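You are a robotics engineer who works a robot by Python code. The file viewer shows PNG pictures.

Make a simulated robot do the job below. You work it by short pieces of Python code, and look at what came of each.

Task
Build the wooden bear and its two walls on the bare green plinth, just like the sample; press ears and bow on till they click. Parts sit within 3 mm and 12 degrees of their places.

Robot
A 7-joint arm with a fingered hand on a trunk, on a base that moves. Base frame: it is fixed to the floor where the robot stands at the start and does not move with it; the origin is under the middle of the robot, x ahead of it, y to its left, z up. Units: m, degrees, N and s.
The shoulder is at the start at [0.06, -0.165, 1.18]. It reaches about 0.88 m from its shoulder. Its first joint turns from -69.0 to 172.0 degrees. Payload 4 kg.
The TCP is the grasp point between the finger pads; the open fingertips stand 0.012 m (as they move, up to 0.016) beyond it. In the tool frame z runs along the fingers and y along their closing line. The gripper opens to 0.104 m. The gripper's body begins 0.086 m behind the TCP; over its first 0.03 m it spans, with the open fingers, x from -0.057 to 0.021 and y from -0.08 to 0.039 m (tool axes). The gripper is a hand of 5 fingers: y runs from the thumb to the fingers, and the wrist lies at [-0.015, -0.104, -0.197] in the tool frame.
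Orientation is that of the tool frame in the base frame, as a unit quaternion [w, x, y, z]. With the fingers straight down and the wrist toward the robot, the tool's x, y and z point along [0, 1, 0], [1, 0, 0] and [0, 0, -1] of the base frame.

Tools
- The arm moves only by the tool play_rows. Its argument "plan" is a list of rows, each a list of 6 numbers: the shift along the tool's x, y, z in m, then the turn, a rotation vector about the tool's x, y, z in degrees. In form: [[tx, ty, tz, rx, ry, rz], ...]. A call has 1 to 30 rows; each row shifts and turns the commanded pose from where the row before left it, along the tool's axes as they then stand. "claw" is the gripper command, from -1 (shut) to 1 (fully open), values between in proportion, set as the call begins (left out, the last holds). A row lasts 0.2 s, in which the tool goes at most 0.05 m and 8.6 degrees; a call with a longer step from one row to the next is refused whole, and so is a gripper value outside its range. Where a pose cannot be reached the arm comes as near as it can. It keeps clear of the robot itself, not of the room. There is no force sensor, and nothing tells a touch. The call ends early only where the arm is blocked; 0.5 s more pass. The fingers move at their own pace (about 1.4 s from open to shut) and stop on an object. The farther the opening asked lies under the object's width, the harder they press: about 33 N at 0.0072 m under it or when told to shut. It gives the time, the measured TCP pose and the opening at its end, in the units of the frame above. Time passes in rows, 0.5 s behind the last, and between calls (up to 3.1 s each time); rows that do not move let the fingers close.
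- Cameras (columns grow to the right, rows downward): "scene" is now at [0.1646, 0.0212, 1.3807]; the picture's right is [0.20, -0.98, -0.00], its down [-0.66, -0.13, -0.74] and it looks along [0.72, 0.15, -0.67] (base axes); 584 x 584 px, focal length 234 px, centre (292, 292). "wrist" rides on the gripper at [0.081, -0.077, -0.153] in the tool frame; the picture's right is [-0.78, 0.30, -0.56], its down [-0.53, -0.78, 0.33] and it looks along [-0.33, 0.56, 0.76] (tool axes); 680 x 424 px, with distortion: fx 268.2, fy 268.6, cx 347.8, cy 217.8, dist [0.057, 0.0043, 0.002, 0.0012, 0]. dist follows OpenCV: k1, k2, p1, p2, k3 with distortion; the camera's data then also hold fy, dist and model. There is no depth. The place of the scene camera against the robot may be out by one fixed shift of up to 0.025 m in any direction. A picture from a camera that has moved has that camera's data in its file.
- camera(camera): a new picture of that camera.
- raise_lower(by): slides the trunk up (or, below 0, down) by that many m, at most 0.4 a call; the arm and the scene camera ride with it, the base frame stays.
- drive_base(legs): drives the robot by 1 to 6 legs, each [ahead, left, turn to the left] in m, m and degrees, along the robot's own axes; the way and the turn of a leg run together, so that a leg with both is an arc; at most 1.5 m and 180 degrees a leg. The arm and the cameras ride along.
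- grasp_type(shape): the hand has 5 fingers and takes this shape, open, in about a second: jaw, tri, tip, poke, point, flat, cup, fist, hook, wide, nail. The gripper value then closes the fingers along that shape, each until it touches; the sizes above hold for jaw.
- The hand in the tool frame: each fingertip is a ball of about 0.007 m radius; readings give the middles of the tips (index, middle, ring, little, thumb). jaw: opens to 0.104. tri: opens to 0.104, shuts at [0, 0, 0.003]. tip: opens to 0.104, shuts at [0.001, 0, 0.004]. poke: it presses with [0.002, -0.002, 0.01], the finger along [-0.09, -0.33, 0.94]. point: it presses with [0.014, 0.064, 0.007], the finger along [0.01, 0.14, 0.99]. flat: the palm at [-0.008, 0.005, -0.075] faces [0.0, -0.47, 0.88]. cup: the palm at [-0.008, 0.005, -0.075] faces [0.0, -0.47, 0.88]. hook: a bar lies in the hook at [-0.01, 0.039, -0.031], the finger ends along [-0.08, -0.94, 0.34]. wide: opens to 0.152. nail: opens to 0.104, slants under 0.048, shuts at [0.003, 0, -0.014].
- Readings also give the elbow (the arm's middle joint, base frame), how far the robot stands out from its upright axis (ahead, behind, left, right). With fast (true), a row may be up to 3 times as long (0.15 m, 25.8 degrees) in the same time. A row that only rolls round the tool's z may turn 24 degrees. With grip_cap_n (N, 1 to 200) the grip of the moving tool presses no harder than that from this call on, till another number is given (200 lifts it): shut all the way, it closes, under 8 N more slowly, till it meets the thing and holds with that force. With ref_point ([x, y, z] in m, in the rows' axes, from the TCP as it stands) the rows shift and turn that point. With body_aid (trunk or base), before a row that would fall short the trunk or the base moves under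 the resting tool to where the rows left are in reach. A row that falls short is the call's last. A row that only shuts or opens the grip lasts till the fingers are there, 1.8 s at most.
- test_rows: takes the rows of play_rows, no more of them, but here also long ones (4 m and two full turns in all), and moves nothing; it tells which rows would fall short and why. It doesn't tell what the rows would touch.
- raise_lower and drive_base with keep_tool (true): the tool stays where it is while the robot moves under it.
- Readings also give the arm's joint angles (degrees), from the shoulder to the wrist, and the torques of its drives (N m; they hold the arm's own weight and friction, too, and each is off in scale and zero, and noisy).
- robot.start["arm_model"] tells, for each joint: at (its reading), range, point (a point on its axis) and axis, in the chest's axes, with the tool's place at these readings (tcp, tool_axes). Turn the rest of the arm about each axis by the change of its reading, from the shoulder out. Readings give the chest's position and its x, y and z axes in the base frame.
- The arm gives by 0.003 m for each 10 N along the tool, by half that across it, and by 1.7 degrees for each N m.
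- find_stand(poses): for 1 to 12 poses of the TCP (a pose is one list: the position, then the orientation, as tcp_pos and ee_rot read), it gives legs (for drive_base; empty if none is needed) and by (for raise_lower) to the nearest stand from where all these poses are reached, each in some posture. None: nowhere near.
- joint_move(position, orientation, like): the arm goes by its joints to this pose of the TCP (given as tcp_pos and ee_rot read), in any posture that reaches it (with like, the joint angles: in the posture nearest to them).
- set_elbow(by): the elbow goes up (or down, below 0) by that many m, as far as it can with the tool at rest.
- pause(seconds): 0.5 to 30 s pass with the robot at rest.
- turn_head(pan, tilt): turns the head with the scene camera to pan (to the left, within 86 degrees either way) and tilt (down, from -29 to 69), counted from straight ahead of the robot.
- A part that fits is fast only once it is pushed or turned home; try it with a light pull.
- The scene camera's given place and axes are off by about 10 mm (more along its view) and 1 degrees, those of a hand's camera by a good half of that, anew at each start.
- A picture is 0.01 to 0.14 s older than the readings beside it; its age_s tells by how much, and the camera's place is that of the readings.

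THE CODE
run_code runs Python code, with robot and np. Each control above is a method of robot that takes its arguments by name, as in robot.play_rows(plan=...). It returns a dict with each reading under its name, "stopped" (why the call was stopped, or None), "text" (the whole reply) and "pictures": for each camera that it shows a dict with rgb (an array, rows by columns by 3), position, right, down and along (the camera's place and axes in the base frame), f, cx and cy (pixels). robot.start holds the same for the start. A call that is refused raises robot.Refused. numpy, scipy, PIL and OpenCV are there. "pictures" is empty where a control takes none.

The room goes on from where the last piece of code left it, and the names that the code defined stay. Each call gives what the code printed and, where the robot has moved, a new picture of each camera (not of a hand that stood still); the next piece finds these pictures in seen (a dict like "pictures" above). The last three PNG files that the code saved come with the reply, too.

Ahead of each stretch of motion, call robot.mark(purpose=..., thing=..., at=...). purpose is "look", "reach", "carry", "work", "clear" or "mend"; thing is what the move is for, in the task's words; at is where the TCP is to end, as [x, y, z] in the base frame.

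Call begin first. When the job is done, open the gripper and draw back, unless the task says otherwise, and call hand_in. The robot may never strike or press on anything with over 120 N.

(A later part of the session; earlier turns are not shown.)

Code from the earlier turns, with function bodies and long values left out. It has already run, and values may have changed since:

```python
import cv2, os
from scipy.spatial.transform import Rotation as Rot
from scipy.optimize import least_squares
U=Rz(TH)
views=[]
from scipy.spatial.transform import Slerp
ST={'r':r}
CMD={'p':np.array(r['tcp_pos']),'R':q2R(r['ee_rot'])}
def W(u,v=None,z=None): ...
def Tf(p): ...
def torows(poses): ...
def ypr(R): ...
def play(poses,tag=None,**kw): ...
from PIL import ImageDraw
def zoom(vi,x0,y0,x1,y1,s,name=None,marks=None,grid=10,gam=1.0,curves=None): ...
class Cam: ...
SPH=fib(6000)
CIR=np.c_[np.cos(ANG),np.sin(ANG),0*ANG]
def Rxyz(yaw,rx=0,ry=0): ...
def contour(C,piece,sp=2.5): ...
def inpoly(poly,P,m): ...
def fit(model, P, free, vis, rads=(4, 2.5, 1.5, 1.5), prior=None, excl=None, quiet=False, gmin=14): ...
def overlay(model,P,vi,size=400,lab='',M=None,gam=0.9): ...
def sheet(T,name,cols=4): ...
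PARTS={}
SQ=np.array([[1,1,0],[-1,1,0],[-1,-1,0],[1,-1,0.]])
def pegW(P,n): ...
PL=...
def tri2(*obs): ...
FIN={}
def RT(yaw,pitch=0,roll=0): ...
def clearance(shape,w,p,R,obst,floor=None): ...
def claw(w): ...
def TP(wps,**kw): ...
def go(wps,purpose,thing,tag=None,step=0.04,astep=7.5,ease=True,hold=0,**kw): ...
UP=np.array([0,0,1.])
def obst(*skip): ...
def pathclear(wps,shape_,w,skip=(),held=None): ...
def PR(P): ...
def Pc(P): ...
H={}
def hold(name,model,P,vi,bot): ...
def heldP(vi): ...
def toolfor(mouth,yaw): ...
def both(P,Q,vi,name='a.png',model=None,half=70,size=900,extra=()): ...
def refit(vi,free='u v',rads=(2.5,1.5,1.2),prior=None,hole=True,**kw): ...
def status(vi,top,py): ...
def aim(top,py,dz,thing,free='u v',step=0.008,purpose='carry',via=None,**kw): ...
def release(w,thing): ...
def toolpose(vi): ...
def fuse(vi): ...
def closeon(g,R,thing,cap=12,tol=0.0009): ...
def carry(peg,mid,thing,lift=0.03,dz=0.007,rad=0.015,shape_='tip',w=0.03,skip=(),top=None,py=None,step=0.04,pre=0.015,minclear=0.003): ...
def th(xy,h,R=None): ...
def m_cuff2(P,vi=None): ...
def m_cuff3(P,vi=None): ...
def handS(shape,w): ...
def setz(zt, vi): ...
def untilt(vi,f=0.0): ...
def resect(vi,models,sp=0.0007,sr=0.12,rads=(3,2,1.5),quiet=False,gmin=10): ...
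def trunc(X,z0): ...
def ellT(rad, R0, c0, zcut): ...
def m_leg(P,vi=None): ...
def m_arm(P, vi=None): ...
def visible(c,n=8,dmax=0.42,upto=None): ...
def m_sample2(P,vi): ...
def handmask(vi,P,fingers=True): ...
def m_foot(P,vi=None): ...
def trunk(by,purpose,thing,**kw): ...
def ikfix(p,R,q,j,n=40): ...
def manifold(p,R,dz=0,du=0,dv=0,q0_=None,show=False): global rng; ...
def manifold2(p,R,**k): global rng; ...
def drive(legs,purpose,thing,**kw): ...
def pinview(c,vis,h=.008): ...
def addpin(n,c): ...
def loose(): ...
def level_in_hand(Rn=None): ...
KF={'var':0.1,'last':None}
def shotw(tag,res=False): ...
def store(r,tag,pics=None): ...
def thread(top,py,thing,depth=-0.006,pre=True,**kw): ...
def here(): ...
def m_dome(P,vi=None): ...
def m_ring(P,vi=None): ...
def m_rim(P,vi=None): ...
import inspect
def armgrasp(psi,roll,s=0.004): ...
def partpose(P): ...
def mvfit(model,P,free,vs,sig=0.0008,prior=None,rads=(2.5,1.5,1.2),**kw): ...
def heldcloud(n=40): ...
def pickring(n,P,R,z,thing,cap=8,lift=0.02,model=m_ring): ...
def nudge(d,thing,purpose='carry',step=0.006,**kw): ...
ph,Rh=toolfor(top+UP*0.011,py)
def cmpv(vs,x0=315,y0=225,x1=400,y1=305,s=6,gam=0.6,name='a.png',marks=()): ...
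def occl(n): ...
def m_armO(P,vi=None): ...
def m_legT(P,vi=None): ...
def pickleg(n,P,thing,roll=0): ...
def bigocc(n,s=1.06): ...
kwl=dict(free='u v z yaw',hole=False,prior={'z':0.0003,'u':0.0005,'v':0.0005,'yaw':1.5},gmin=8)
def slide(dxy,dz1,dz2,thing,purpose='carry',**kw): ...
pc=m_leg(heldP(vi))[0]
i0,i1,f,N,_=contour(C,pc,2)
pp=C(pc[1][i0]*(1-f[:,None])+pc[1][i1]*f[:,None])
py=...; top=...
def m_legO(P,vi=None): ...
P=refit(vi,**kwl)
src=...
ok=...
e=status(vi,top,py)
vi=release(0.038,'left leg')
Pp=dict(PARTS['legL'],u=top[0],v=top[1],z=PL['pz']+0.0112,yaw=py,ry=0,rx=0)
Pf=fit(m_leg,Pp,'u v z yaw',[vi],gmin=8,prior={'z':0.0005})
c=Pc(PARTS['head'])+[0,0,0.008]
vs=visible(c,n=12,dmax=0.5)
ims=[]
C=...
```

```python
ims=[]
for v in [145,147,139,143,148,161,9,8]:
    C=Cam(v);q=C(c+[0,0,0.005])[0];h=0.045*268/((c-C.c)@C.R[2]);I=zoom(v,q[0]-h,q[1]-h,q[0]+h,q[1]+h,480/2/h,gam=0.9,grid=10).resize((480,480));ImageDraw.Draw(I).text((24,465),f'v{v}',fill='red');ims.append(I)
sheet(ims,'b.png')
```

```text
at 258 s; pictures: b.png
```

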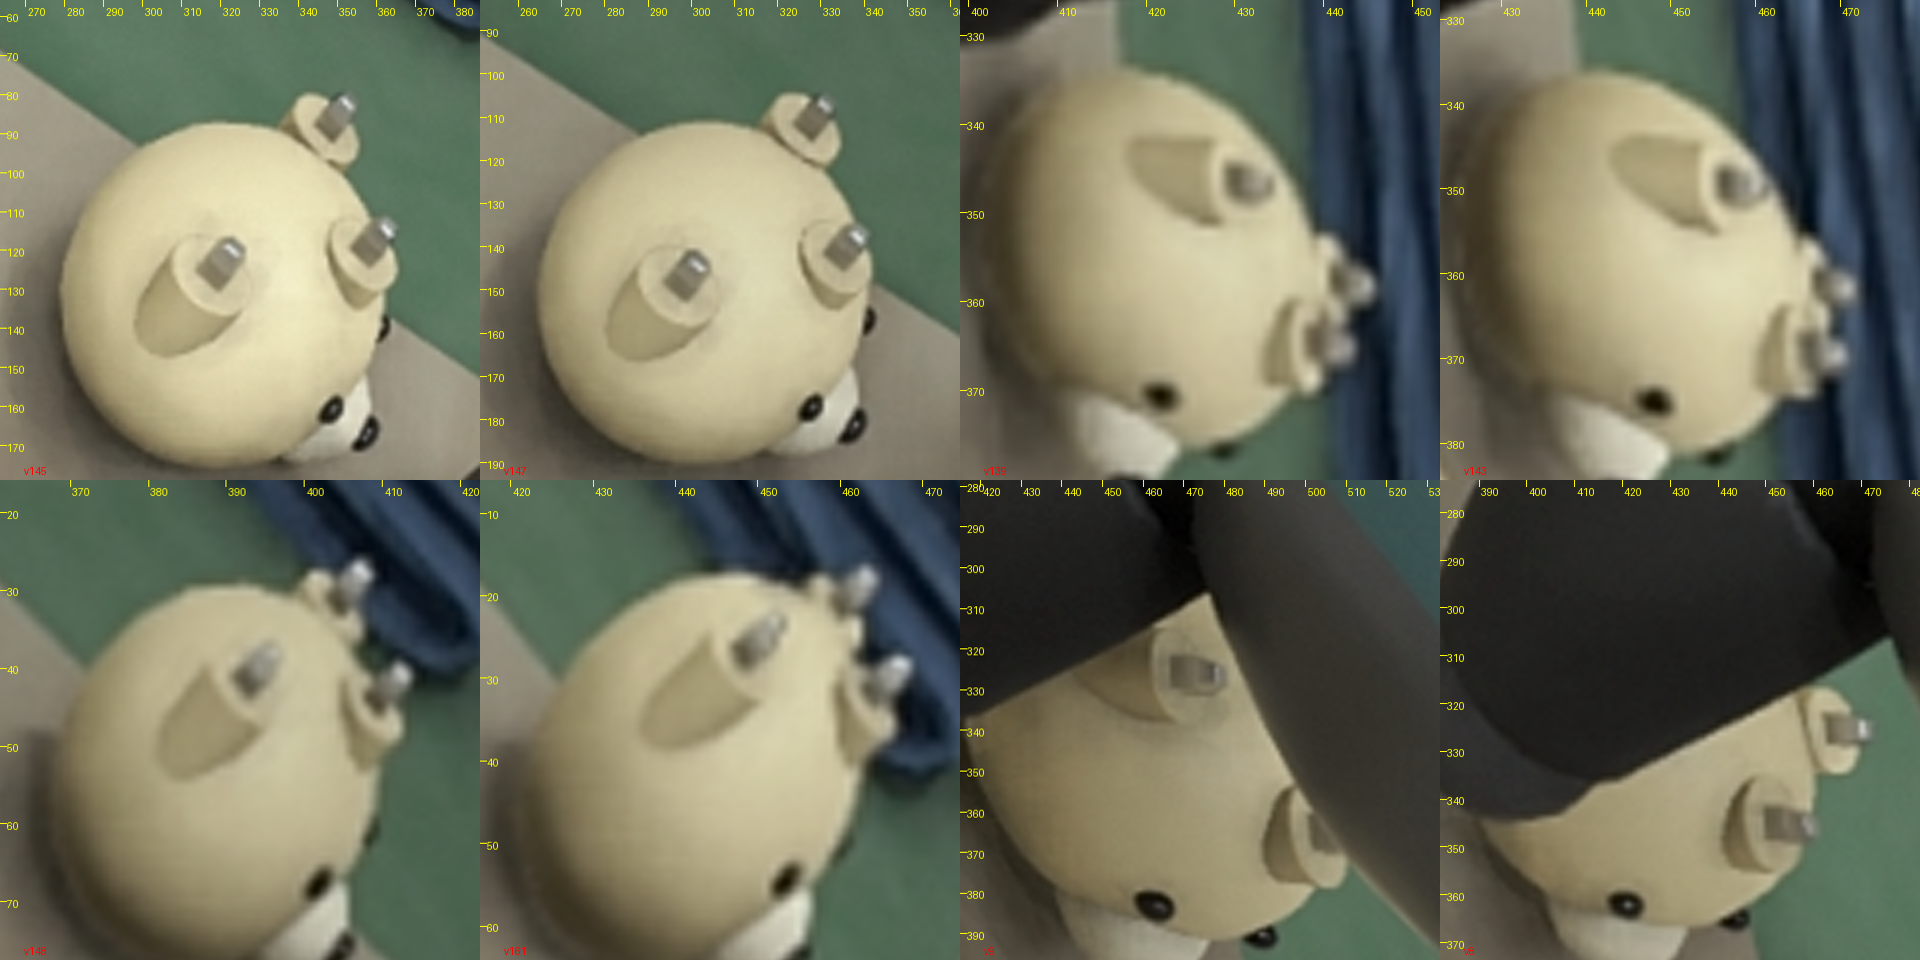

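```python
sL=tri2((145,323.6,119.2),(9,477.4,326.6),(139,433.6,346.8));sB=tri2((145,362.8,113.6),(8,459,345.7),(139,442.5,365.1));sR=tri2((145,352.6,81.8),(8,471,325.6),(139,445.1,358.2))
print(sL,sB,sR,np.linalg.norm(sL-sR),np.degrees(np.arctan2(*(sL-sR)[1::-1]))-90)
def studc(P): return {'L':np.array([P['ex'],P['ey'],P['ez']]),'R':np.array([P['ex'],-P['ey'],P['ez']]),'B':np.array([P['bx'],0,P['bz']])}
def studpts(w,h,ch=0.0012,ct=0.0006): return np.r_[np.c_[SQ[:,:2]*w/2,np.zeros(4)],np.c_[SQ[:,:2]*w/2,np.full(4,h-ch)],np.c_[SQ[:,:2]*(w/2-ct),np.full(4,h)]]
def m_head(P,vi=None,hide=()):
    c=Pc(P);R=PR(P)
    pc=[('hull',ellT([P['a'],P['b'],P['c']],np.eye(3),np.zeros(3),-P['zb'])@R.T+c,dict(keep=lambda X,p,C:((X-c)@R[:,2])>-0.008))]
    S=studc(P);n=1
    for k,s in S.items():
        pc.append(('hull',(studpts(P['sw'],P['sh'])+s)@R.T+c,dict(top=1) if k not in hide else dict(occ=1)))
        pc.append(('loop',(CIR*P['rb']+s)@R.T+c,dict(top=1,w=0.7,keep=(lambda s:lambda X,p,C:~inpoly(cv2.convexHull(C((studpts(P['sw'],P['sh'])+s)@R.T+c).astype(np.float32))[:,0].astype(float),p,1.5))(s)) if k not in hide else dict(occ=1)))
        pc.append(('hull',(np.r_[CIR[::6]*P['rb'],CIR[::6]*P['rb']-[0,0,.012]]+s)@R.T+c,dict(occ=1)))
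    pc.append(('hull',(SPH[::4]*[.012,.016,.012]+[-.025,0,-.006])@R.T+c,dict(occ=1)))
    return pc
import cv2
mid=(sL+sR)/2;yw=np.degrees(np.arctan2(*(sL-sR)[1::-1]))-90;cc=mid-Rxyz(yw)@[0.006,0,0]
PH=dict(u=cc[0],v=cc[1],z=0.8645,yaw=yw,rx=0,ry=0,a=.028,b=.0334,c=.0283,zb=.025,ex=.006,ey=.0245,ez=mid[2]-0.8645-0.007,bx=(Rxyz(-yw)@(sB-cc))[0],bz=sB[2]-0.8645-0.007,sw=.004,sh=.007,rb=.0075)
print(PH,Rxyz(-yw)@(sB-cc))
vs=[145,147,144,139,143,9,8,148]
sheet([overlay(m_head,PH,v,size=400) for v in vs],'b.png')
```

```text
[ 0.5864 -0.4624  0.8972] [ 0.564  -0.4826  0.9012] [ 0.574  -0.5103  0.8969] 0.04956725707275242 -14.575458853560093
{'u': np.float64(0.5743940527122171), 'v': np.float64(-0.4848516134647358), 'z': 0.8645, 'yaw': np.float64(-14.575458853560093), 'rx': 0, 'ry': 0, 'a': 0.028, 'b': 0.0334, 'c': 0.0283, 'zb': 0.025, 'ex': 0.006, 'ey': 0.0245, 'ez': np.float64(0.025540909482516423), 'bx': np.float64(-0.010603766671280102), 'bz': np.float64(0.02971813548881986), 'sw': 0.004, 'sh': 0.007, 'rb': 0.0075} [-0.0106 -0.0004  0.0042]
at 258 s; pictures: b.png
```

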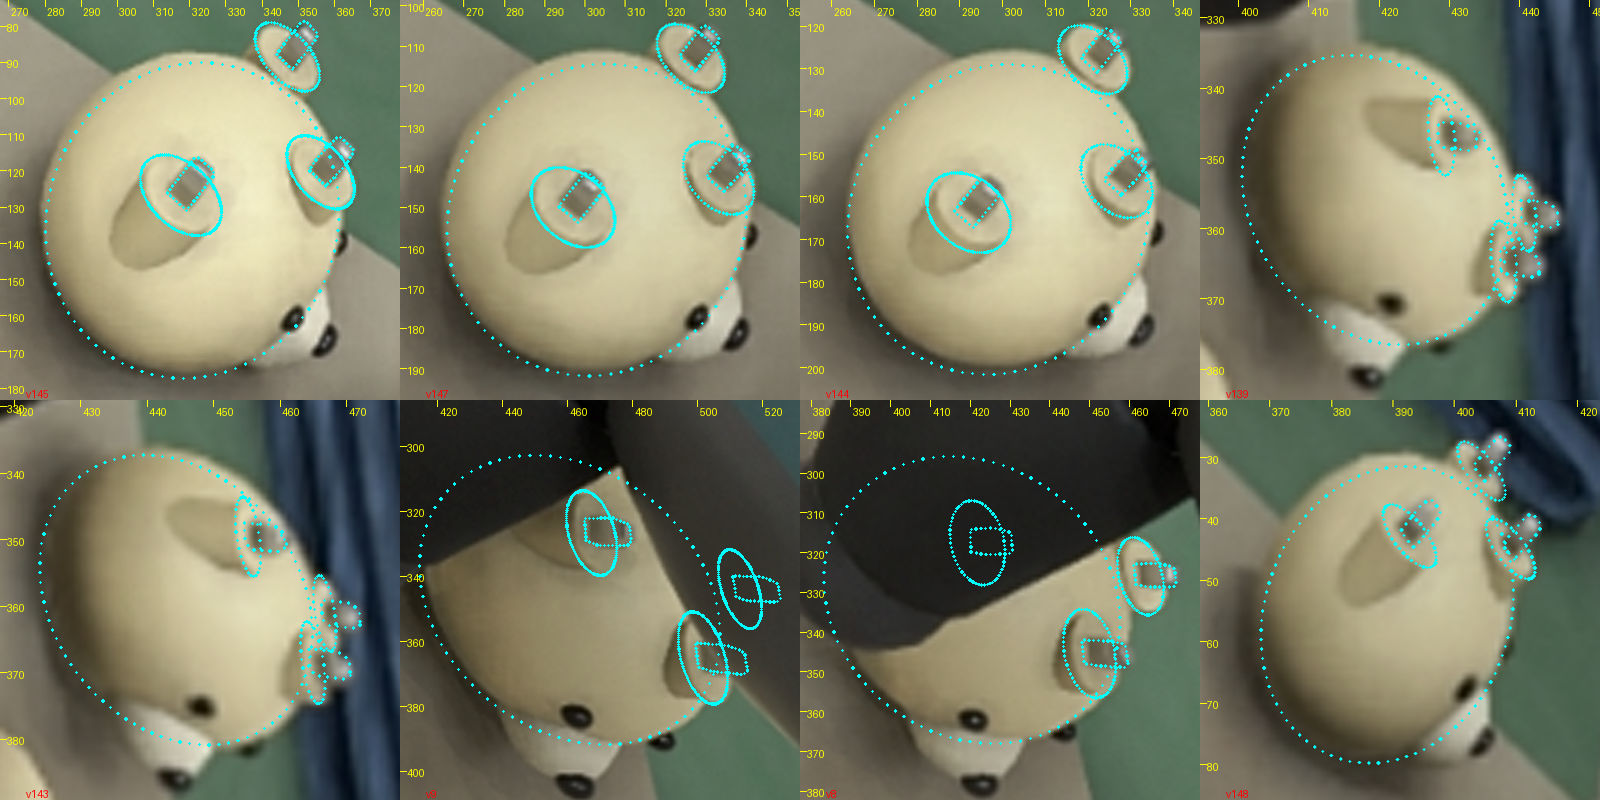

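```python
PH0=dict(PH,z=0.866,ez=PH['ez']-0.0015,bz=PH['bz']-0.0015,rb=0.007,ex=0.005,bx=-0.0115,u=PH['u']+0.001)
PH=mvfit(m_head,PH0,'u v z yaw a b c ex ey ez bx bz sw sh rb',vs,rads=(2.5,2,1.5,1.2),gmin=8,prior={'sw':0.0005,'sh':0.001})
sheet([overlay(mvfit.mm,mvfit.Q,v,size=400,M=fit.M) for v in vs],'b.png')
```

```text
{'u': 575.4, 'v': -486.2, 'z': 866.0, 'yaw': -14.9, 'a': 28.8, 'b': 34.1, 'c': 27.6, 'ex': 4.9, 'ey': 24.5, 'ez': 24.2, 'bx': -11.9, 'bz': 28.5, 'sw': 4.6, 'sh': 5.5, 'rb': 6.9} {145: [-0.1, 0.5, -0.5], 147: [0.2, 1.0, 0.7], 144: [-0.6, -0.2, 0.3], 139: [0.3, -0.2, 0.4], 143: [-0.2, -0.0, 0.2], 9: [-0.2, -0.3, -0.3], 8: [0.0, -0.9, -0.4], 148: [0.7, 0.2, -0.3]}
   res {145: (0.17, 177), 147: (0.12, 163), 144: (0.12, 157), 139: (0.12, 54), 143: (0.13, 61), 9: (0.11, 68), 8: (0.16, 76), 148: (0.13, 67)}
at 258 s; pictures: b.png
```

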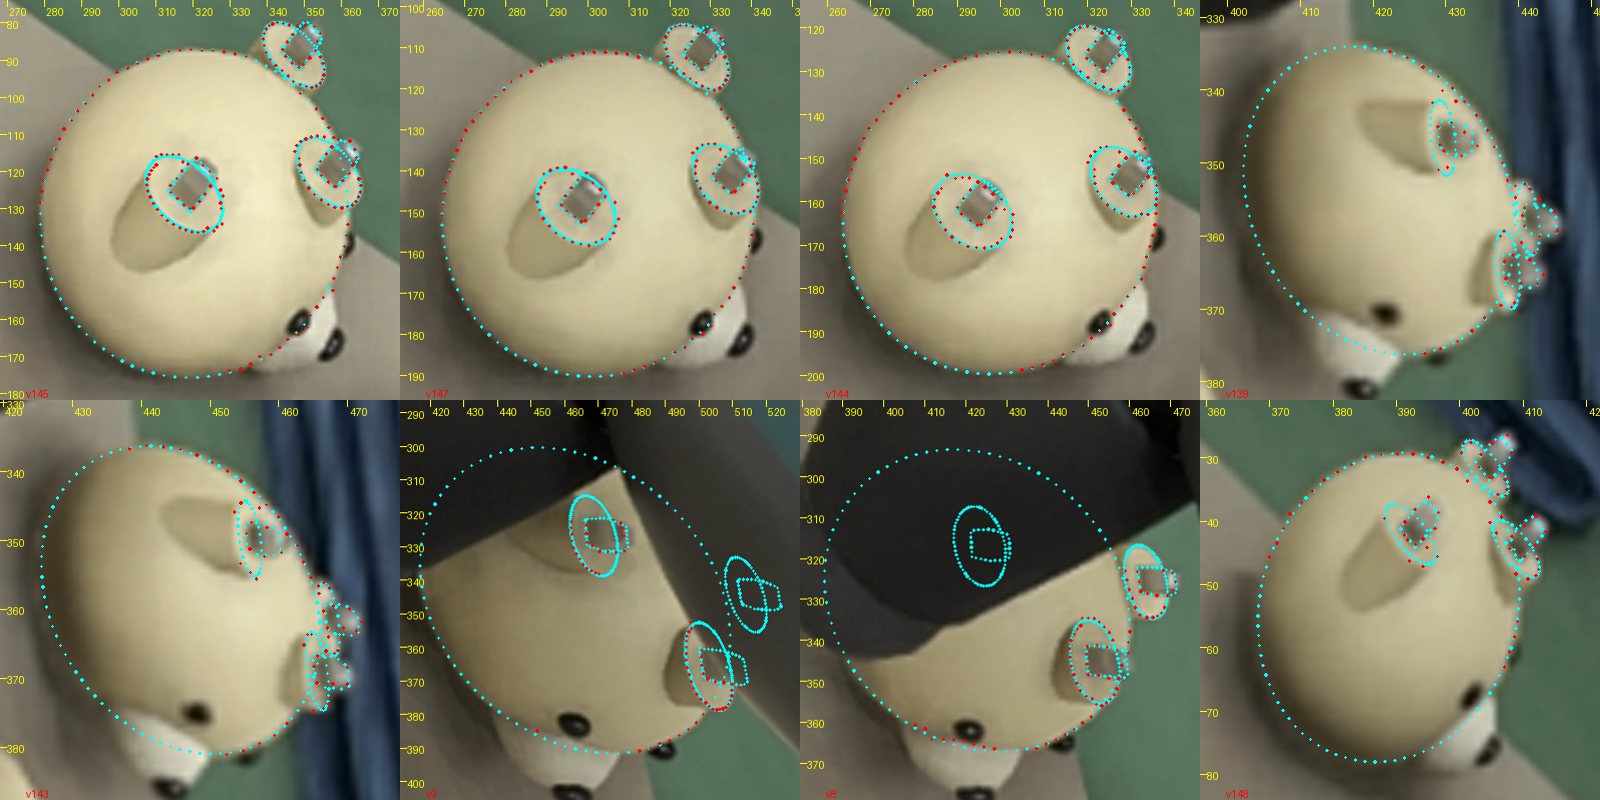

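```python
PH2=mvfit(m_head,dict(PH,z=0.8647,c=0.0285,ez=PH['ez']+.0013,bz=PH['bz']+.0013),'u v yaw a b c ex ey ez bx bz sw sh rb',vs,rads=(2,1.5,1.2),gmin=8,prior={'sw':0.0005,'sh':0.001})
PARTS['head']=dict(PH2,zb=0.0252)
def headcloud(P):
    pc=m_head(P);return np.concatenate([pc[0][1][::3]]+[p[1] for p in pc[1:]])
top,py=pegW(PL,'post')
P=PARTS['head'];R2=RT(P['yaw']-90);p2=np.array([P['u'],P['v'],P['z']-0.001+0.0036])
R=RT(py-90);p=np.array([top[0],top[1],PL['pz']+0.094+0.0252+0.0026])
pc=m_head(P);bos=np.concatenate([q[1] for q in pc[1:]])
print(manifold(p2,R2),manifold(p,R),manifold(p+UP*0.04,R))
print(clearance('tri',0.064,p2,R2,{'bosses':bos}),clearance('tri',0.085,p2,R2,{'head':headcloud(P)}),clearance('tri',0.085,p,R,obst('head','studs','post')))
```

```text
{'u': 575.3, 'v': -487.5, 'yaw': -14.8, 'a': 29.0, 'b': 34.2, 'c': 28.2, 'ex': 5.0, 'ey': 24.6, 'ez': 24.6, 'bx': -12.0, 'bz': 28.9, 'sw': 4.7, 'sh': 5.5, 'rb': 7.0} {145: [-0.3, 0.8, -0.3], 147: [0.1, 1.3, 0.6], 144: [-0.7, 0.0, 0.1], 139: [0.5, -0.3, 0.7], 143: [-0.1, -0.2, 0.7], 9: [-0.1, -0.3, -0.1], 8: [0.0, -0.5, -0.2], 148: [0.6, 0.1, -0.0]}
   res {145: (0.15, 181), 147: (0.11, 164), 144: (0.12, 157), 139: (0.15, 55), 143: (0.12, 63), 9: (0.11, 69), 8: (0.16, 80), 148: (0.13, 67)}
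(np.float64(30.7), (6, array([  87.,   71., -116.,   88., -120.,   84.,  -47.]))) (np.float64(18.9), (3, array([ 111.,   24., -128.,  100.,  -88.,   94.,  -20.]))) (np.float64(18.3), (6, array([ 115.,   25., -127.,  101.,  -85.,   97.,  -22.])))
(np.float64(0.0015059849265102575), 'bosses') (np.float64(0.007243722949262255), 'head') (np.float64(0.029455627619025898), 'armR')
at 258 s; pictures: none, as the robot has not moved
```

```python
p0,R0=Tf(CMD['p']),U.T@CMD['R']
hv=p2+UP*0.055
wps=[(p0+[-0.002,0,0.045],R0),(np.array([0.555,-0.17,0.96]),RT(-89,-1)),(np.array([0.57,-0.42,0.955]),RT(-101)),(hv,R2)]
assert pathclear(wps,'tri',0.07,['lL','legL','legR','lR'])>0.003
L=TP(wps,step=0.045);robot.mark(purpose='reach',thing='head',at=[float(x) for x in L[-1][0]])
print(robot.test_rows(plan=torows(L))['text'][:60],[Tf(l[0]).round(3) for l in L[:3]])
# the fingers stay near the leg's width for the first two rows, so that they do not spread into the other leg
for w in (0.045,0.055,0.065,0.085): print(w,[clearance('tri',w,p0+UP*d,R0,obst('lL','legL')) for d in (0,0.01,0.02,0.03)])
```

```text
clearance (np.float64(0.0078), 'studs', array([ 0.575, -0.488,  0.922]))
every row is in reach
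fingertips at the last pose, as now be [array([ 0.568, -0.093,  0.9  ]), array([ 0.565, -0.104,  0.938]), array([ 0.559, -0.141,  0.955])]
0.045 [(np.float64(0.005085676613096562), 'legR'), (np.float64(0.008771131632454021), 'legR'), (np.float64(0.013111075595166737), 'chest'), (np.float64(0.013387397619064403), 'chest')]
0.055 [(np.float64(0.0007824295187950862), 'legR'), (np.float64(0.004061103536342124), 'legR'), (np.float64(0.009145134043532548), 'legR'), (np.float64(0.013720683717189937), 'chest')]
0.065 [(np.float64(-0.00362446191567388), 'legR'), (np.float64(-0.00047886602065909736), 'legR'), (np.float64(0.005326226017908797), 'legR'), (np.float64(0.013184604774051256), 'legR')]
0.085 [(np.float64(-0.006582702825288584), 'legR'), (np.float64(-0.006319840894471809), 'legR'), (np.float64(-0.0006899844149061123), 'legR'), (np.float64(0.008738565594408231), 'legR')]
at 258 s; pictures: scene, wrist
```

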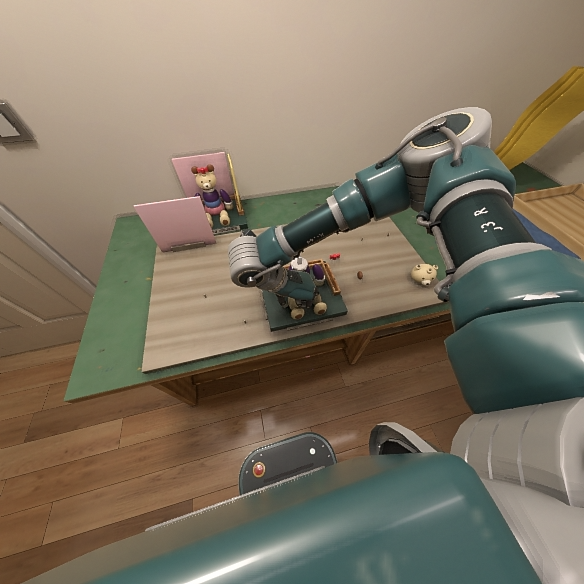

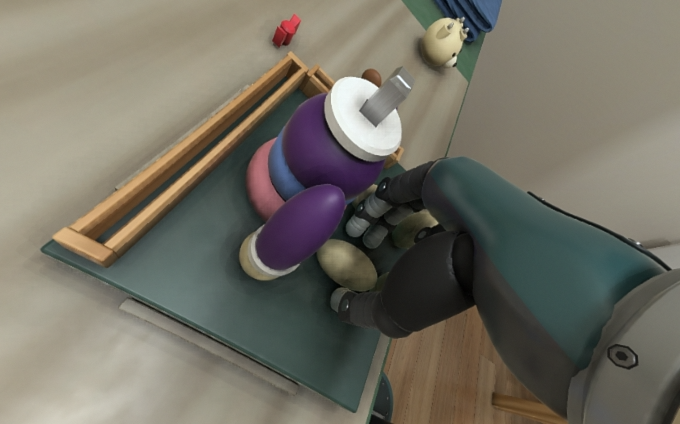

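```python
hv=p2+UP*0.058;wps[-1]=(hv,R2);wps[-2]=(np.array([0.57,-0.42,0.96]),RT(-101))
assert pathclear(wps,'tri',0.046,['lL','legL','lR'])>0.003
vi=go(wps,'reach','head',claw=claw(0.046),step=0.045)
P=fit(m_head,PARTS['head'],'u v yaw',[vi],rads=(3,2,1.5),gmin=8)
overlay(m_head,P,vi,size=700,M=fit.M).save('a.png')
```

```text
clearance (np.float64(0.0066), 'legR', array([ 0.569, -0.094,  0.884]))
t 260.4 w 0.0443 q [102.1, 73.3, -124.4, 93.8, -117.5, 90.2, -49.2]
v162    pose [ 0.574  -0.4876  0.9246] [-104.8   -0.3   -0.2] err mm [-1.3 -0.  -0.7] K 0.44 DV [0. 0. 0.]
  u=576.0(0.1) v=-487.2(0.1) yaw=-15.1(0.2) | med px {162: (0.12, 144)}
at 260 s; pictures: scene, wrist, a.png
```

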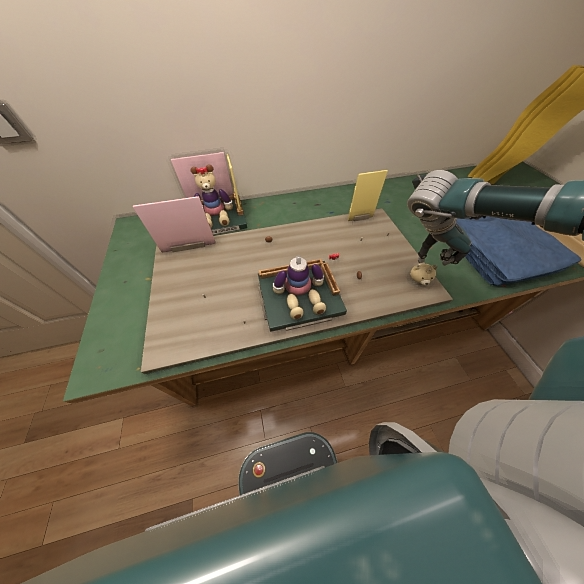

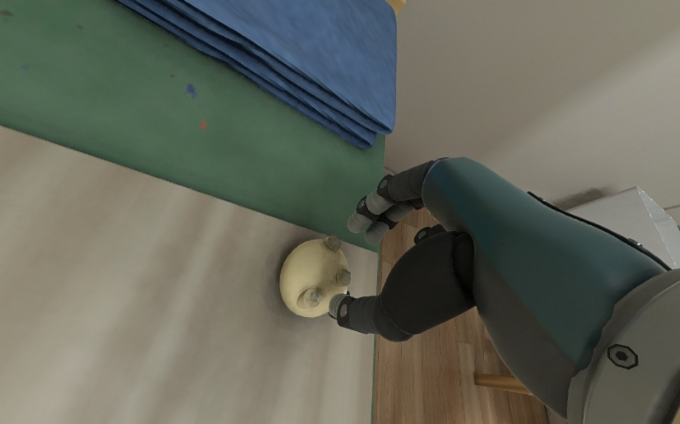

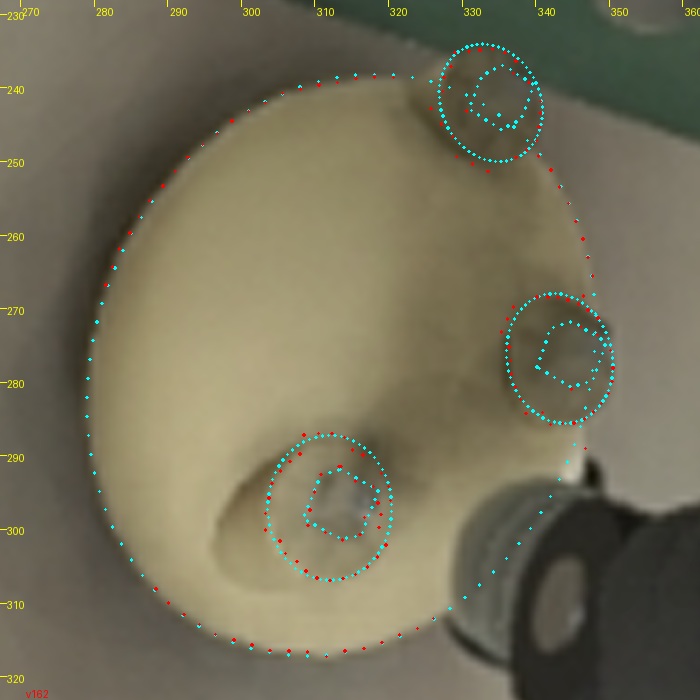

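```python
P=dict(P,u=(P['u']+PARTS['head']['u'])/2);R2=RT(P['yaw']-90);g=np.array([P['u'],P['v'],P['z']-0.001+0.0038])
p0=Tf(CMD['p']);d=g-p0
L=[(W(p0+d*f),U@R2) for f in(0.02,0.07,0.17,0.35,0.55,0.75,0.9,1)]
robot.mark(purpose='reach',thing='head',at=[float(x) for x in W(g)])
play(L,claw=claw(0.086));vi=shotw('head')
P=fit(m_head,P,'u v yaw',[vi],rads=(2.5,2,1.5),gmin=8);p,Rr=toolpose(vi);e=Rr.T@(Pc(P)-p);print('part in tool',(e*1000).round(1),ST['r']['fingertips'])
overlay(m_head,P,vi,size=700,M=fit.M).save('a.png')
```

```text
t 262.4 w 0.0886 q [92.7, 69.7, -123.5, 89.3, -118.2, 83.5, -44.9]
v163    pose [ 0.574  -0.4857  0.8671] [-105.4   -0.2   -0.3] err mm [-1.6  1.5 -0.4] K 0.6 DV [0. 0. 0.]
  u=574.9(0.1) v=-487.2(0.1) yaw=-14.3(0.2) | med px {163: (0.18, 121)}
part in tool [1.2 1.1 2.4] [[0.0088, 0.0492, 0.0039], [-0.0099, 0.0495, 0.0044], [-0.0253, -0.0072, -0.0545], [-0.0362, -0.0077, -0.0622], [0.0002, -0.0508, 0.0036]]
at 262 s; pictures: scene, wrist, a.png
```

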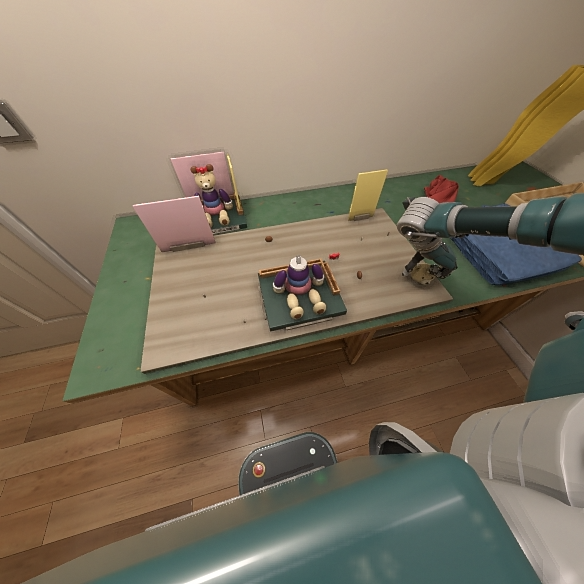

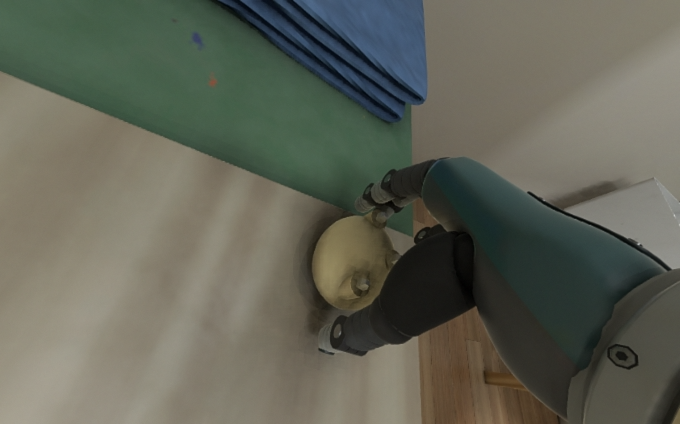

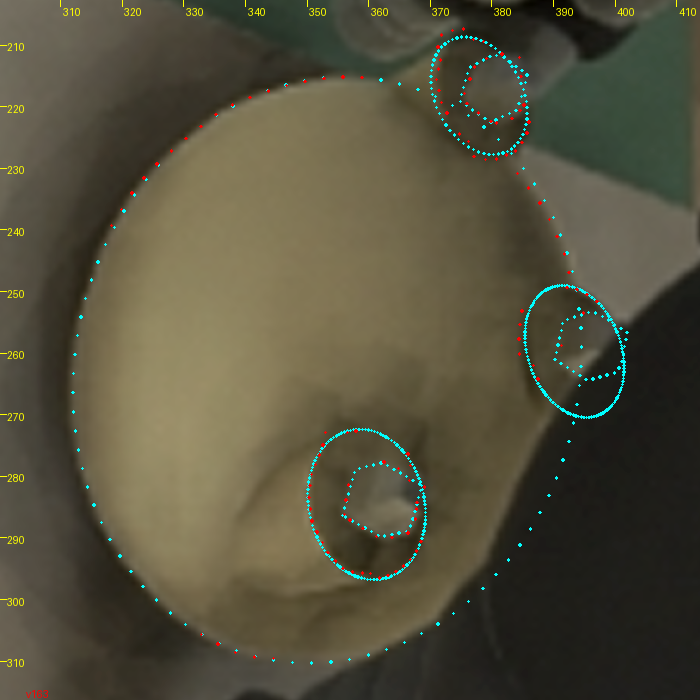

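```python
p0,R0=Tf(CMD['p']),U.T@CMD['R']
vi=closeon(p0+R0@[0.0011,0.0005,0],R0,'head',cap=10)
P=fit(m_head,P,'u v yaw',[vi],rads=(2.5,2,1.5),gmin=8);hold('head',m_head,P,vi,[0,0,-0.0252]);vgrip=vi
overlay(m_head,P,vi,size=600,M=fit.M).save('a.png')
p0,R0=Tf(CMD['p']),U.T@CMD['R']
vi=go([(p0+UP*0.025,R0)],'carry','head',step=0.008,ease=False)
P=refit(vi,'u v z yaw rx ry',hole=False,prior={'z':0.0007},gmin=8)
overlay(m_head,P,vi,size=600,M=fit.M).save('b.png');print(ST['r']['fingertips'],ST['r']['width'])
```

```text
corr mm 1.2
t 264.1 w 0.0627 q [92.7, 69.7, -123.4, 89.2, -118.1, 83.4, -45.1]
[0.0085, 0.0354, 0.0036] [-0.0103, 0.0359, 0.0038] [-0.0005, -0.0404, 0.0035]
v164    pose [ 0.574  -0.4863  0.8668] [-105.3   -0.3   -0.2] err mm [-1.6  0.8 -0.5] K 0.51 DV [0. 0. 0.]
  u=575.2(0.1) v=-485.6(0.1) yaw=-15.2(0.2) | med px {164: (0.15, 114)}
   in hand: origin [ 1.  -1.   2.1] mouth [ 1.1 -0.9 27.3]
t 265.5 w 0.0553 q [95.4, 71.4, -122.1, 91.3, -118.2, 86.9, -46.8]
v165    pose [ 0.5745 -0.4861  0.8902] [-105.3   -0.3   -0.2] err mm [-0.2  0.6 -1.9] K 0.34 DV [0. 0. 0.]
  u=579.3(0.6) v=-484.4(0.5) z=891.5(0.8) yaw=-17.4(0.4) rx=-1.5(0.5) ry=-1.7(0.4) | med px {165: (0.19, 85)}
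   slip mm [3.57 0.94 3.43] deg [np.float64(-1.5), np.float64(-1.7), np.float64(-2.1)]
   in hand: origin [ 4.2 -2.8 -1.3] mouth [ 5.2 -2.3 23.8]
[[0.0088, 0.0339, 0.0044], [-0.0094, 0.032, 0.0049], [-0.0246, -0.0058, -0.065], [-0.0369, -0.0059, -0.07], [0.0, -0.0383, 0.0028]] 0.0553
at 265 s; pictures: scene, wrist, a.png, b.png
```

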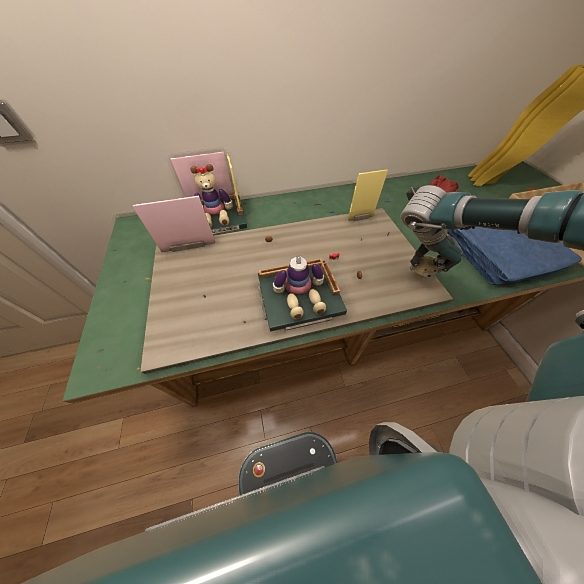

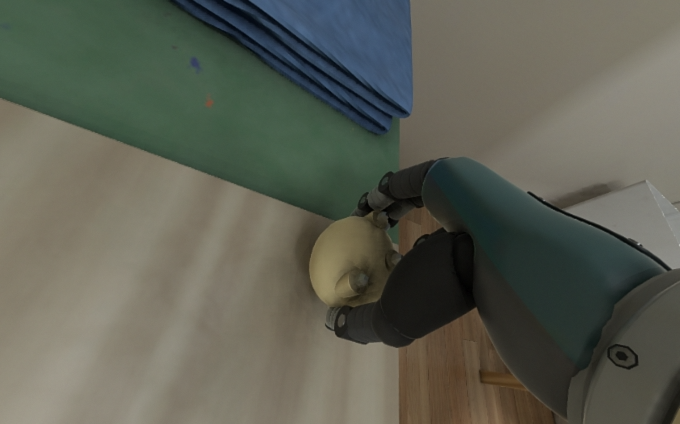

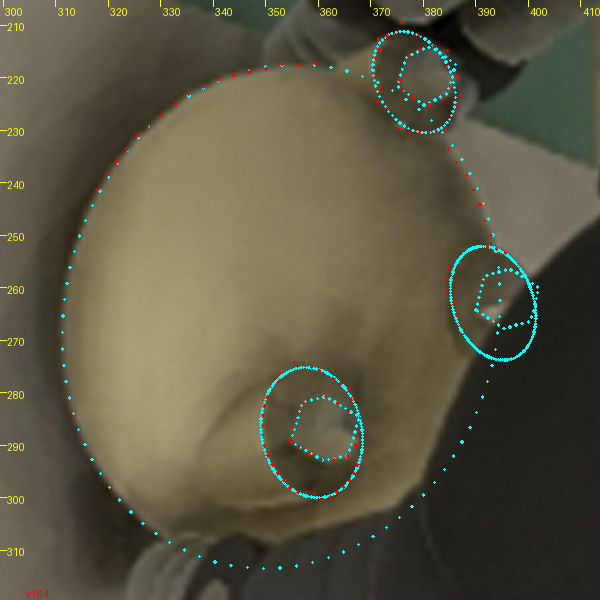

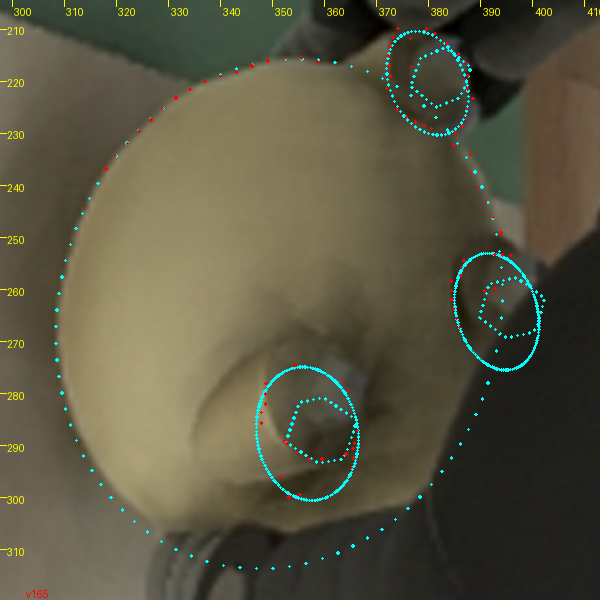

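```python
rr=robot.camera(camera='wrist');print({k:rr[k] for k in rr if k in('width','fingertips','time','t')})
print(rr.keys())
store(rr if 'fingertips' in rr else ST['r'],'head check',rr['pictures']);v2=len(views)-1;fuse(v2)
cmpv([164,165,v2],x0=300,y0=195,x1=410,y1=320,s=5.5,gam=0.6)
```

```text
{}
dict_keys(['stopped', 'text', 'taken', 'pictures'])
v166
at 265 s; pictures: a.png
```

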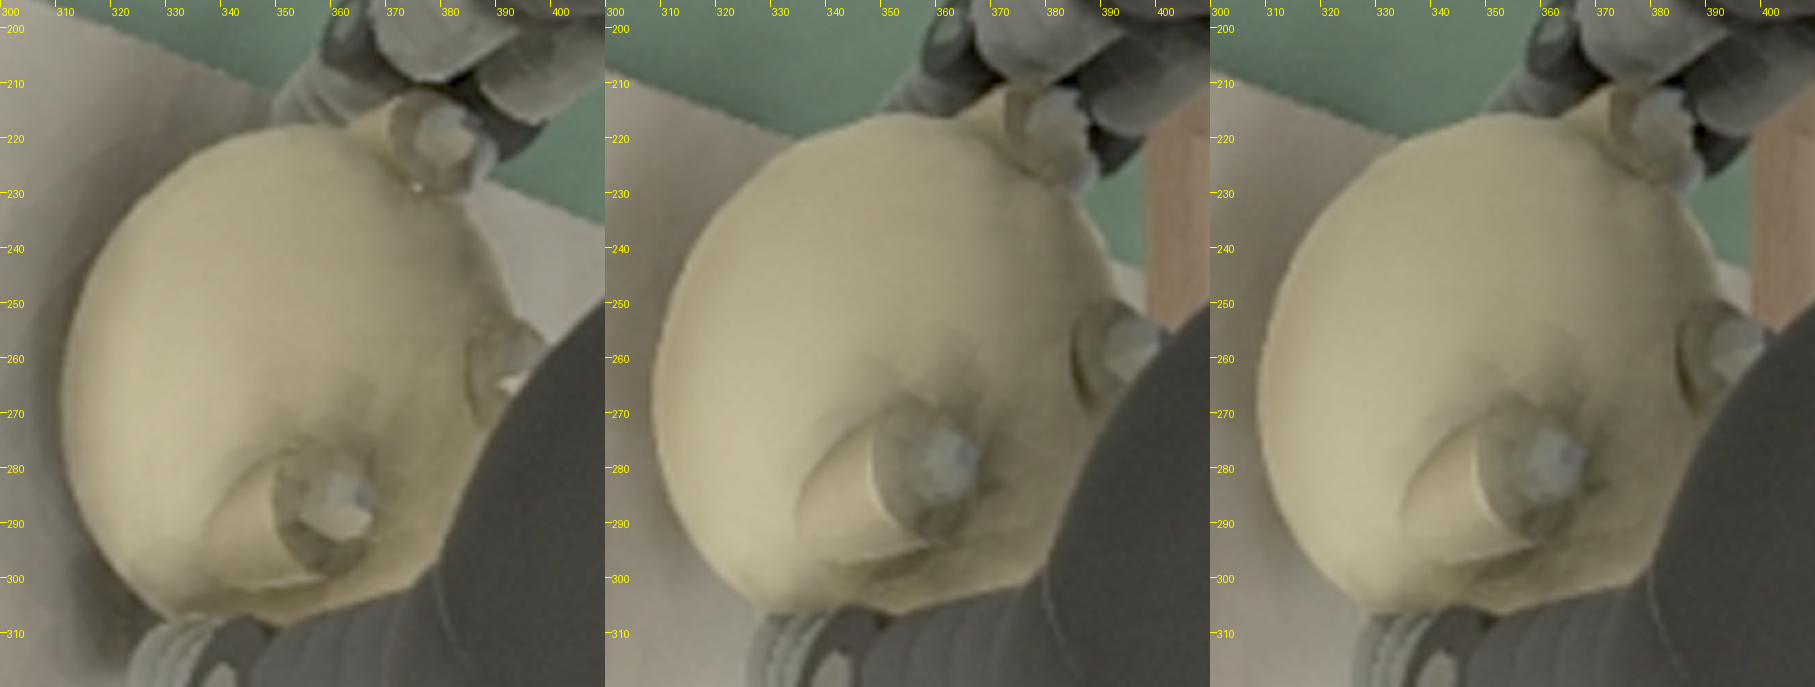

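```python
vi=165
def ptfit(P,vi,pts,free='u v z yaw rx ry',sig=dict(u=.002,v=.002,z=.0015,yaw=6,rx=8,ry=8)):
    fr=free.split();sc=np.array([sig[k] for k in fr]);C=Cam(vi)
    def f(x):
        Q=dict(P,**{k:P[k]+s*a for k,s,a in zip(fr,sc,x)});return np.r_[np.concatenate([(C(Pc(Q)+PR(Q)@X)[0]-q)/0.6 for X,q in pts]),x]
    o=least_squares(f,np.zeros(len(fr)));return dict(P,**{k:P[k]+s*a for k,s,a in zip(fr,sc,o.x)})
Pg=fit(m_head,dict(PARTS['head'],u=.5752,v=-.4856,yaw=-15.2),'u v yaw',[164],rads=(1.5,),gmin=8);hold('head',m_head,Pg,164,[0,0,-0.0252])
P0=heldP(165);S=studc(P0);C=Cam(165);q0={k:C(Pc(P0)+PR(P0)@s)[0] for k,s in S.items()};print(q0)
P1=ptfit(P0,165,[(S['L'],q0['L']+[-1,-7.5]),(S['R'],q0['R']+[1.5,-2]),(S['B'],q0['B']+[0,-4]),(np.zeros(3),C(Pc(P0))[0]+[-1.5,-1])])
print({k:round(P1[k]-P0[k],4) for k in 'u v z yaw rx ry'.split()})
P=fit(m_head,P1,'u v z yaw rx ry',[165,166],rads=(2,1.5,1.2),gmin=6,prior={'z':0.0015})
print({k:round(P[k]-P0[k],4) for k in 'u v z yaw rx ry'.split()});hold('head',m_head,P,165,[0,0,-0.0252])
overlay(m_head,P,165,size=700,M=fit.M,gam=0.6).save('a.png')
# gaps between the fingertips and the head's surface
p,Rr=toolpose(165);X=((SPH*[P['a'],P['b'],P['c']])@PR(P).T+Pc(P)-p)@Rr
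for k in (0,1,4):
    t=np.array(ST['r']['fingertips'][k]);j=np.linalg.norm(X-t,axis=1).argmin();print(k,t,round(np.linalg.norm(X[j]-t)*1000,1),((X[j]-t)/np.linalg.norm(X[j]-t)).round(2))
```

```text
u=575.2(0.1) v=-485.6(0.1) yaw=-15.2(0.2) | med px {164: (0.15, 113)}
   in hand: origin [ 1.  -1.   2.1] mouth [ 1.1 -0.9 27.3]
{'L': array([358.9341, 287.3538]), 'R': array([378.3688, 220.742 ]), 'B': array([393.4163, 262.7979])}
{'u': np.float64(0.0016), 'v': np.float64(-0.0005), 'z': np.float64(0.0013), 'yaw': np.float64(-5.0528), 'rx': np.float64(4.0859), 'ry': np.float64(-1.0892)}
  u=579.7(0.3) v=-484.5(0.3) z=892.7(0.5) yaw=-20.6(0.2) rx=4.0(0.3) ry=-1.9(0.2) | med px {165: (0.13, 120), 166: (0.13, 117)}
{'u': np.float64(0.0039), 'v': np.float64(0.0009), 'z': np.float64(0.0046), 'yaw': np.float64(-5.3329), 'rx': np.float64(3.9759), 'ry': np.float64(-1.8534)}
   in hand: origin [ 4.5 -2.9 -2.5] mouth [ 4.9 -4.7 22.6]
0 [0.0088 0.0339 0.0044] 3.9 [-0.25 -0.92 -0.31]
1 [-0.0094  0.032   0.0049] 4.7 [ 0.47 -0.86 -0.18]
4 [ 0.     -0.0383  0.0028] 2.5 [ 0.21  0.96 -0.19]
at 265 s; pictures: a.png
```

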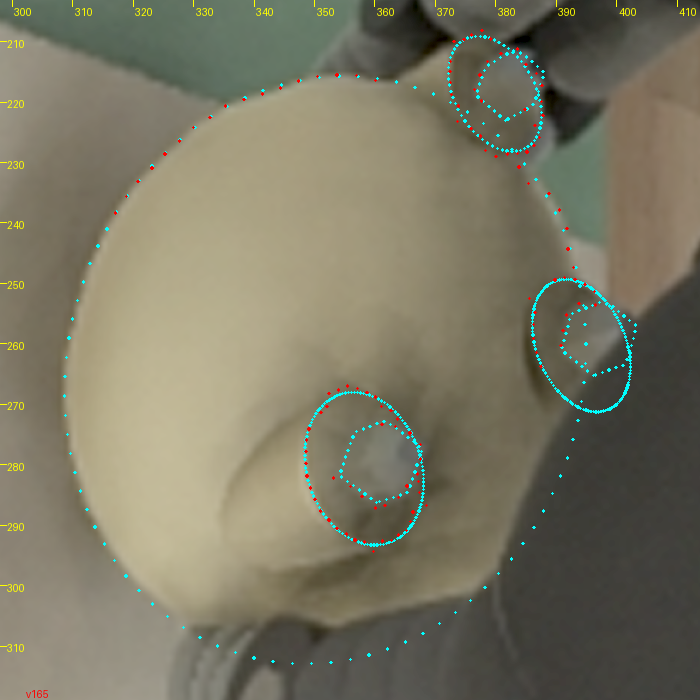

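```python
r=robot.pause(seconds=1.0);ST['r']=r;vi=shotw('head wait')
print(r['fingertips'],r['width'])
P=refit(vi,'u v z yaw rx ry',hole=False,prior={'z':0.0007},gmin=6,rads=(2,1.5,1.2))
cmpv([165,vi],x0=300,y0=195,x1=410,y1=320,s=5.5,gam=0.6)
```

```text
v167    pose [ 0.5746 -0.486   0.8899] [-105.3   -0.3   -0.3] err mm [-0.1  0.5 -1.5] K 0 DV [0. 0. 0.]
[[0.0088, 0.0339, 0.0044], [-0.0094, 0.032, 0.0049], [-0.0248, -0.0049, -0.066], [-0.0369, -0.0052, -0.0711], [0.0, -0.0383, 0.0028]] 0.0553
  u=579.9(0.3) v=-484.3(0.3) z=892.6(0.5) yaw=-20.8(0.3) rx=4.2(0.3) ry=-1.8(0.2) | med px {167: (0.13, 124)}
   slip mm [0.09 0.08 0.12] deg [np.float64(0.2), np.float64(0.0), np.float64(-0.2)]
   in hand: origin [ 4.6 -3.  -2.6] mouth [ 5.  -4.9 22.5]
at 266 s; pictures: scene, wrist, a.png
```

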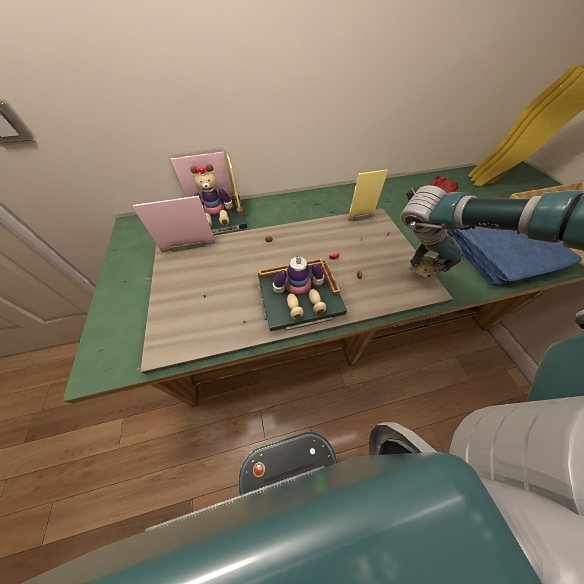

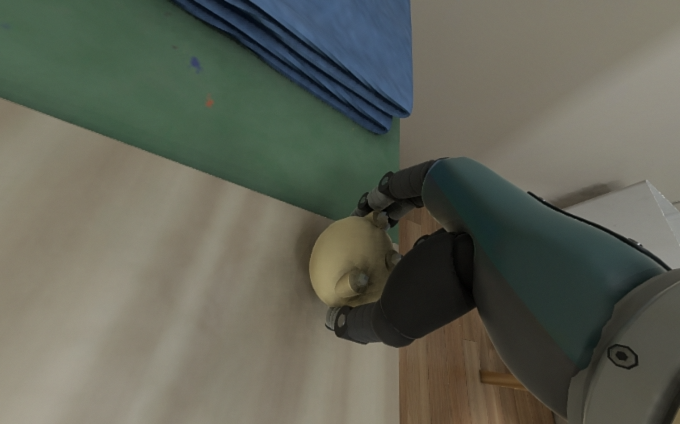

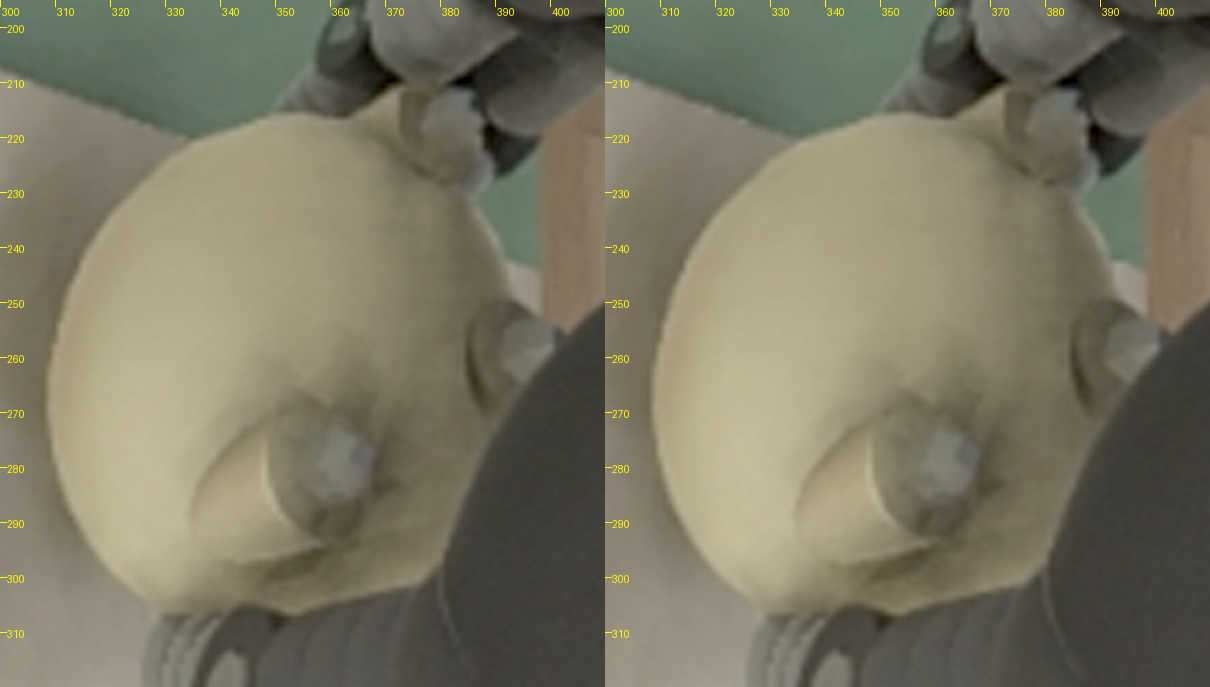

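```python
for v_ in (163,164):
    Pt=fit(m_head,Pg,'u v z yaw rx ry',[v_],rads=(2,1.5,1.2),gmin=6);print(((Pc(Pt)-Pc(Pg))*1000).round(1))
Pt=fit(m_head,P,'u v z yaw rx ry',[167],rads=(2,1.5,1.2),gmin=6);print(((Pc(Pt)-Pc(P))*1000).round(1))
```

```text
u=575.1(0.2) v=-487.2(0.2) z=864.4(0.4) yaw=-14.8(0.2) rx=-0.1(0.2) ry=-1.3(0.3) | med px {163: (0.11, 125)}
[-0.1 -1.6 -0.3]
  u=576.1(0.5) v=-484.9(0.4) z=865.5(0.7) yaw=-15.8(0.3) rx=0.6(0.4) ry=-1.0(0.3) | med px {164: (0.09, 115)}
[0.9 0.7 0.8]
  u=579.9(0.4) v=-484.3(0.4) z=892.7(0.7) yaw=-20.8(0.3) rx=4.3(0.4) ry=-1.8(0.2) | med px {167: (0.13, 123)}
[0.1 0.  0.1]
at 266 s; pictures: none, as the robot has not moved
```

```python
vi=167;P=heldP(vi);P['ry']+=1.1;P['rx']-=0.3;hold('head',m_head,P,vi,[0,0,-0.0252]);setz(-0.0018,vi)
top,py=pegW(PL,'post');ph,Rh=toolfor(top+UP*0.008,py);p0,R0=Tf(CMD['p']),U.T@CMD['R'];print(ph,ypr(U@Rh),manifold(ph,Rh))
sl=Slerp([0,1],Rot.from_matrix(np.array([R0,Rh])))
wps=[(np.array([0.585,-0.42,0.935]),sl(0.25).as_matrix()),(np.array([0.612,-0.25,1.01]),sl(0.7).as_matrix()),(ph+[-0.002,-0.02,0.016],Rh),(ph,Rh)]
assert pathclear(wps,'tri',0.058,['head','studs'],held=heldcloud())>0.004
vi=go(wps,'carry','head',step=0.028)
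C=Cam(vi);cmpv([167,vi],x0=300,y0=195,x1=410,y1=320,s=5.5,gam=0.6,name='b.png')
kwh=dict(free='u v z yaw rx ry',hole=False,prior={'z':0.0003,'rx':0.5,'ry':0.3},gmin=6,rads=(2,1.5,1.2))
P=refit(vi,**kwh);status(vi,top,py)
both(P,PL,vi,half=90);print(ST['r']['fingertips'],ST['r']['width'])
```

```text
in hand: origin [ 4.6 -3.  -2.6] mouth [ 4.6 -4.6 22.5]
   in hand [ 4.1 -2.6 -1.8]
Traceback (most recent call last):
  File "code169", line 2, in <module>
    top,py=pegW(PL,'post');ph,Rh=toolfor(top+UP*0.008,py);p0,R0=Tf(CMD['p']),U.T@CMD['R'];print(ph,ypr(U@Rh),manifold(ph,Rh))
                                                                                                             ~~~~~~~~^^^^^^^
  File "code70", line 13, in manifold
    q,e=ik(pp,RR,q0_ if q0_ is not None else [85,40,-105,110,-135,80,-70]);rng=save;out=[]
        ~~^^^^^^^^^^^^^^^^^^^^^^^^^^^^^^^^^^^^^^^^^^^^^^^^^^^^^^^^^^^^^^^^
  File "code4", line 17, in ik
    T,P,A=fk(q,True)
          ~~^^^^^^^^
  File "code4", line 11, in fk
    R=rod(ax[i],np.radians(q[i]-q0[i]));M=np.eye(4);M[:3,:3]=R;M[:3,3]=pts[i]-R@pts[i];T=T@M
                                ~~^^^
KeyError: 0
at 266 s; pictures: none, as the robot has not moved
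```

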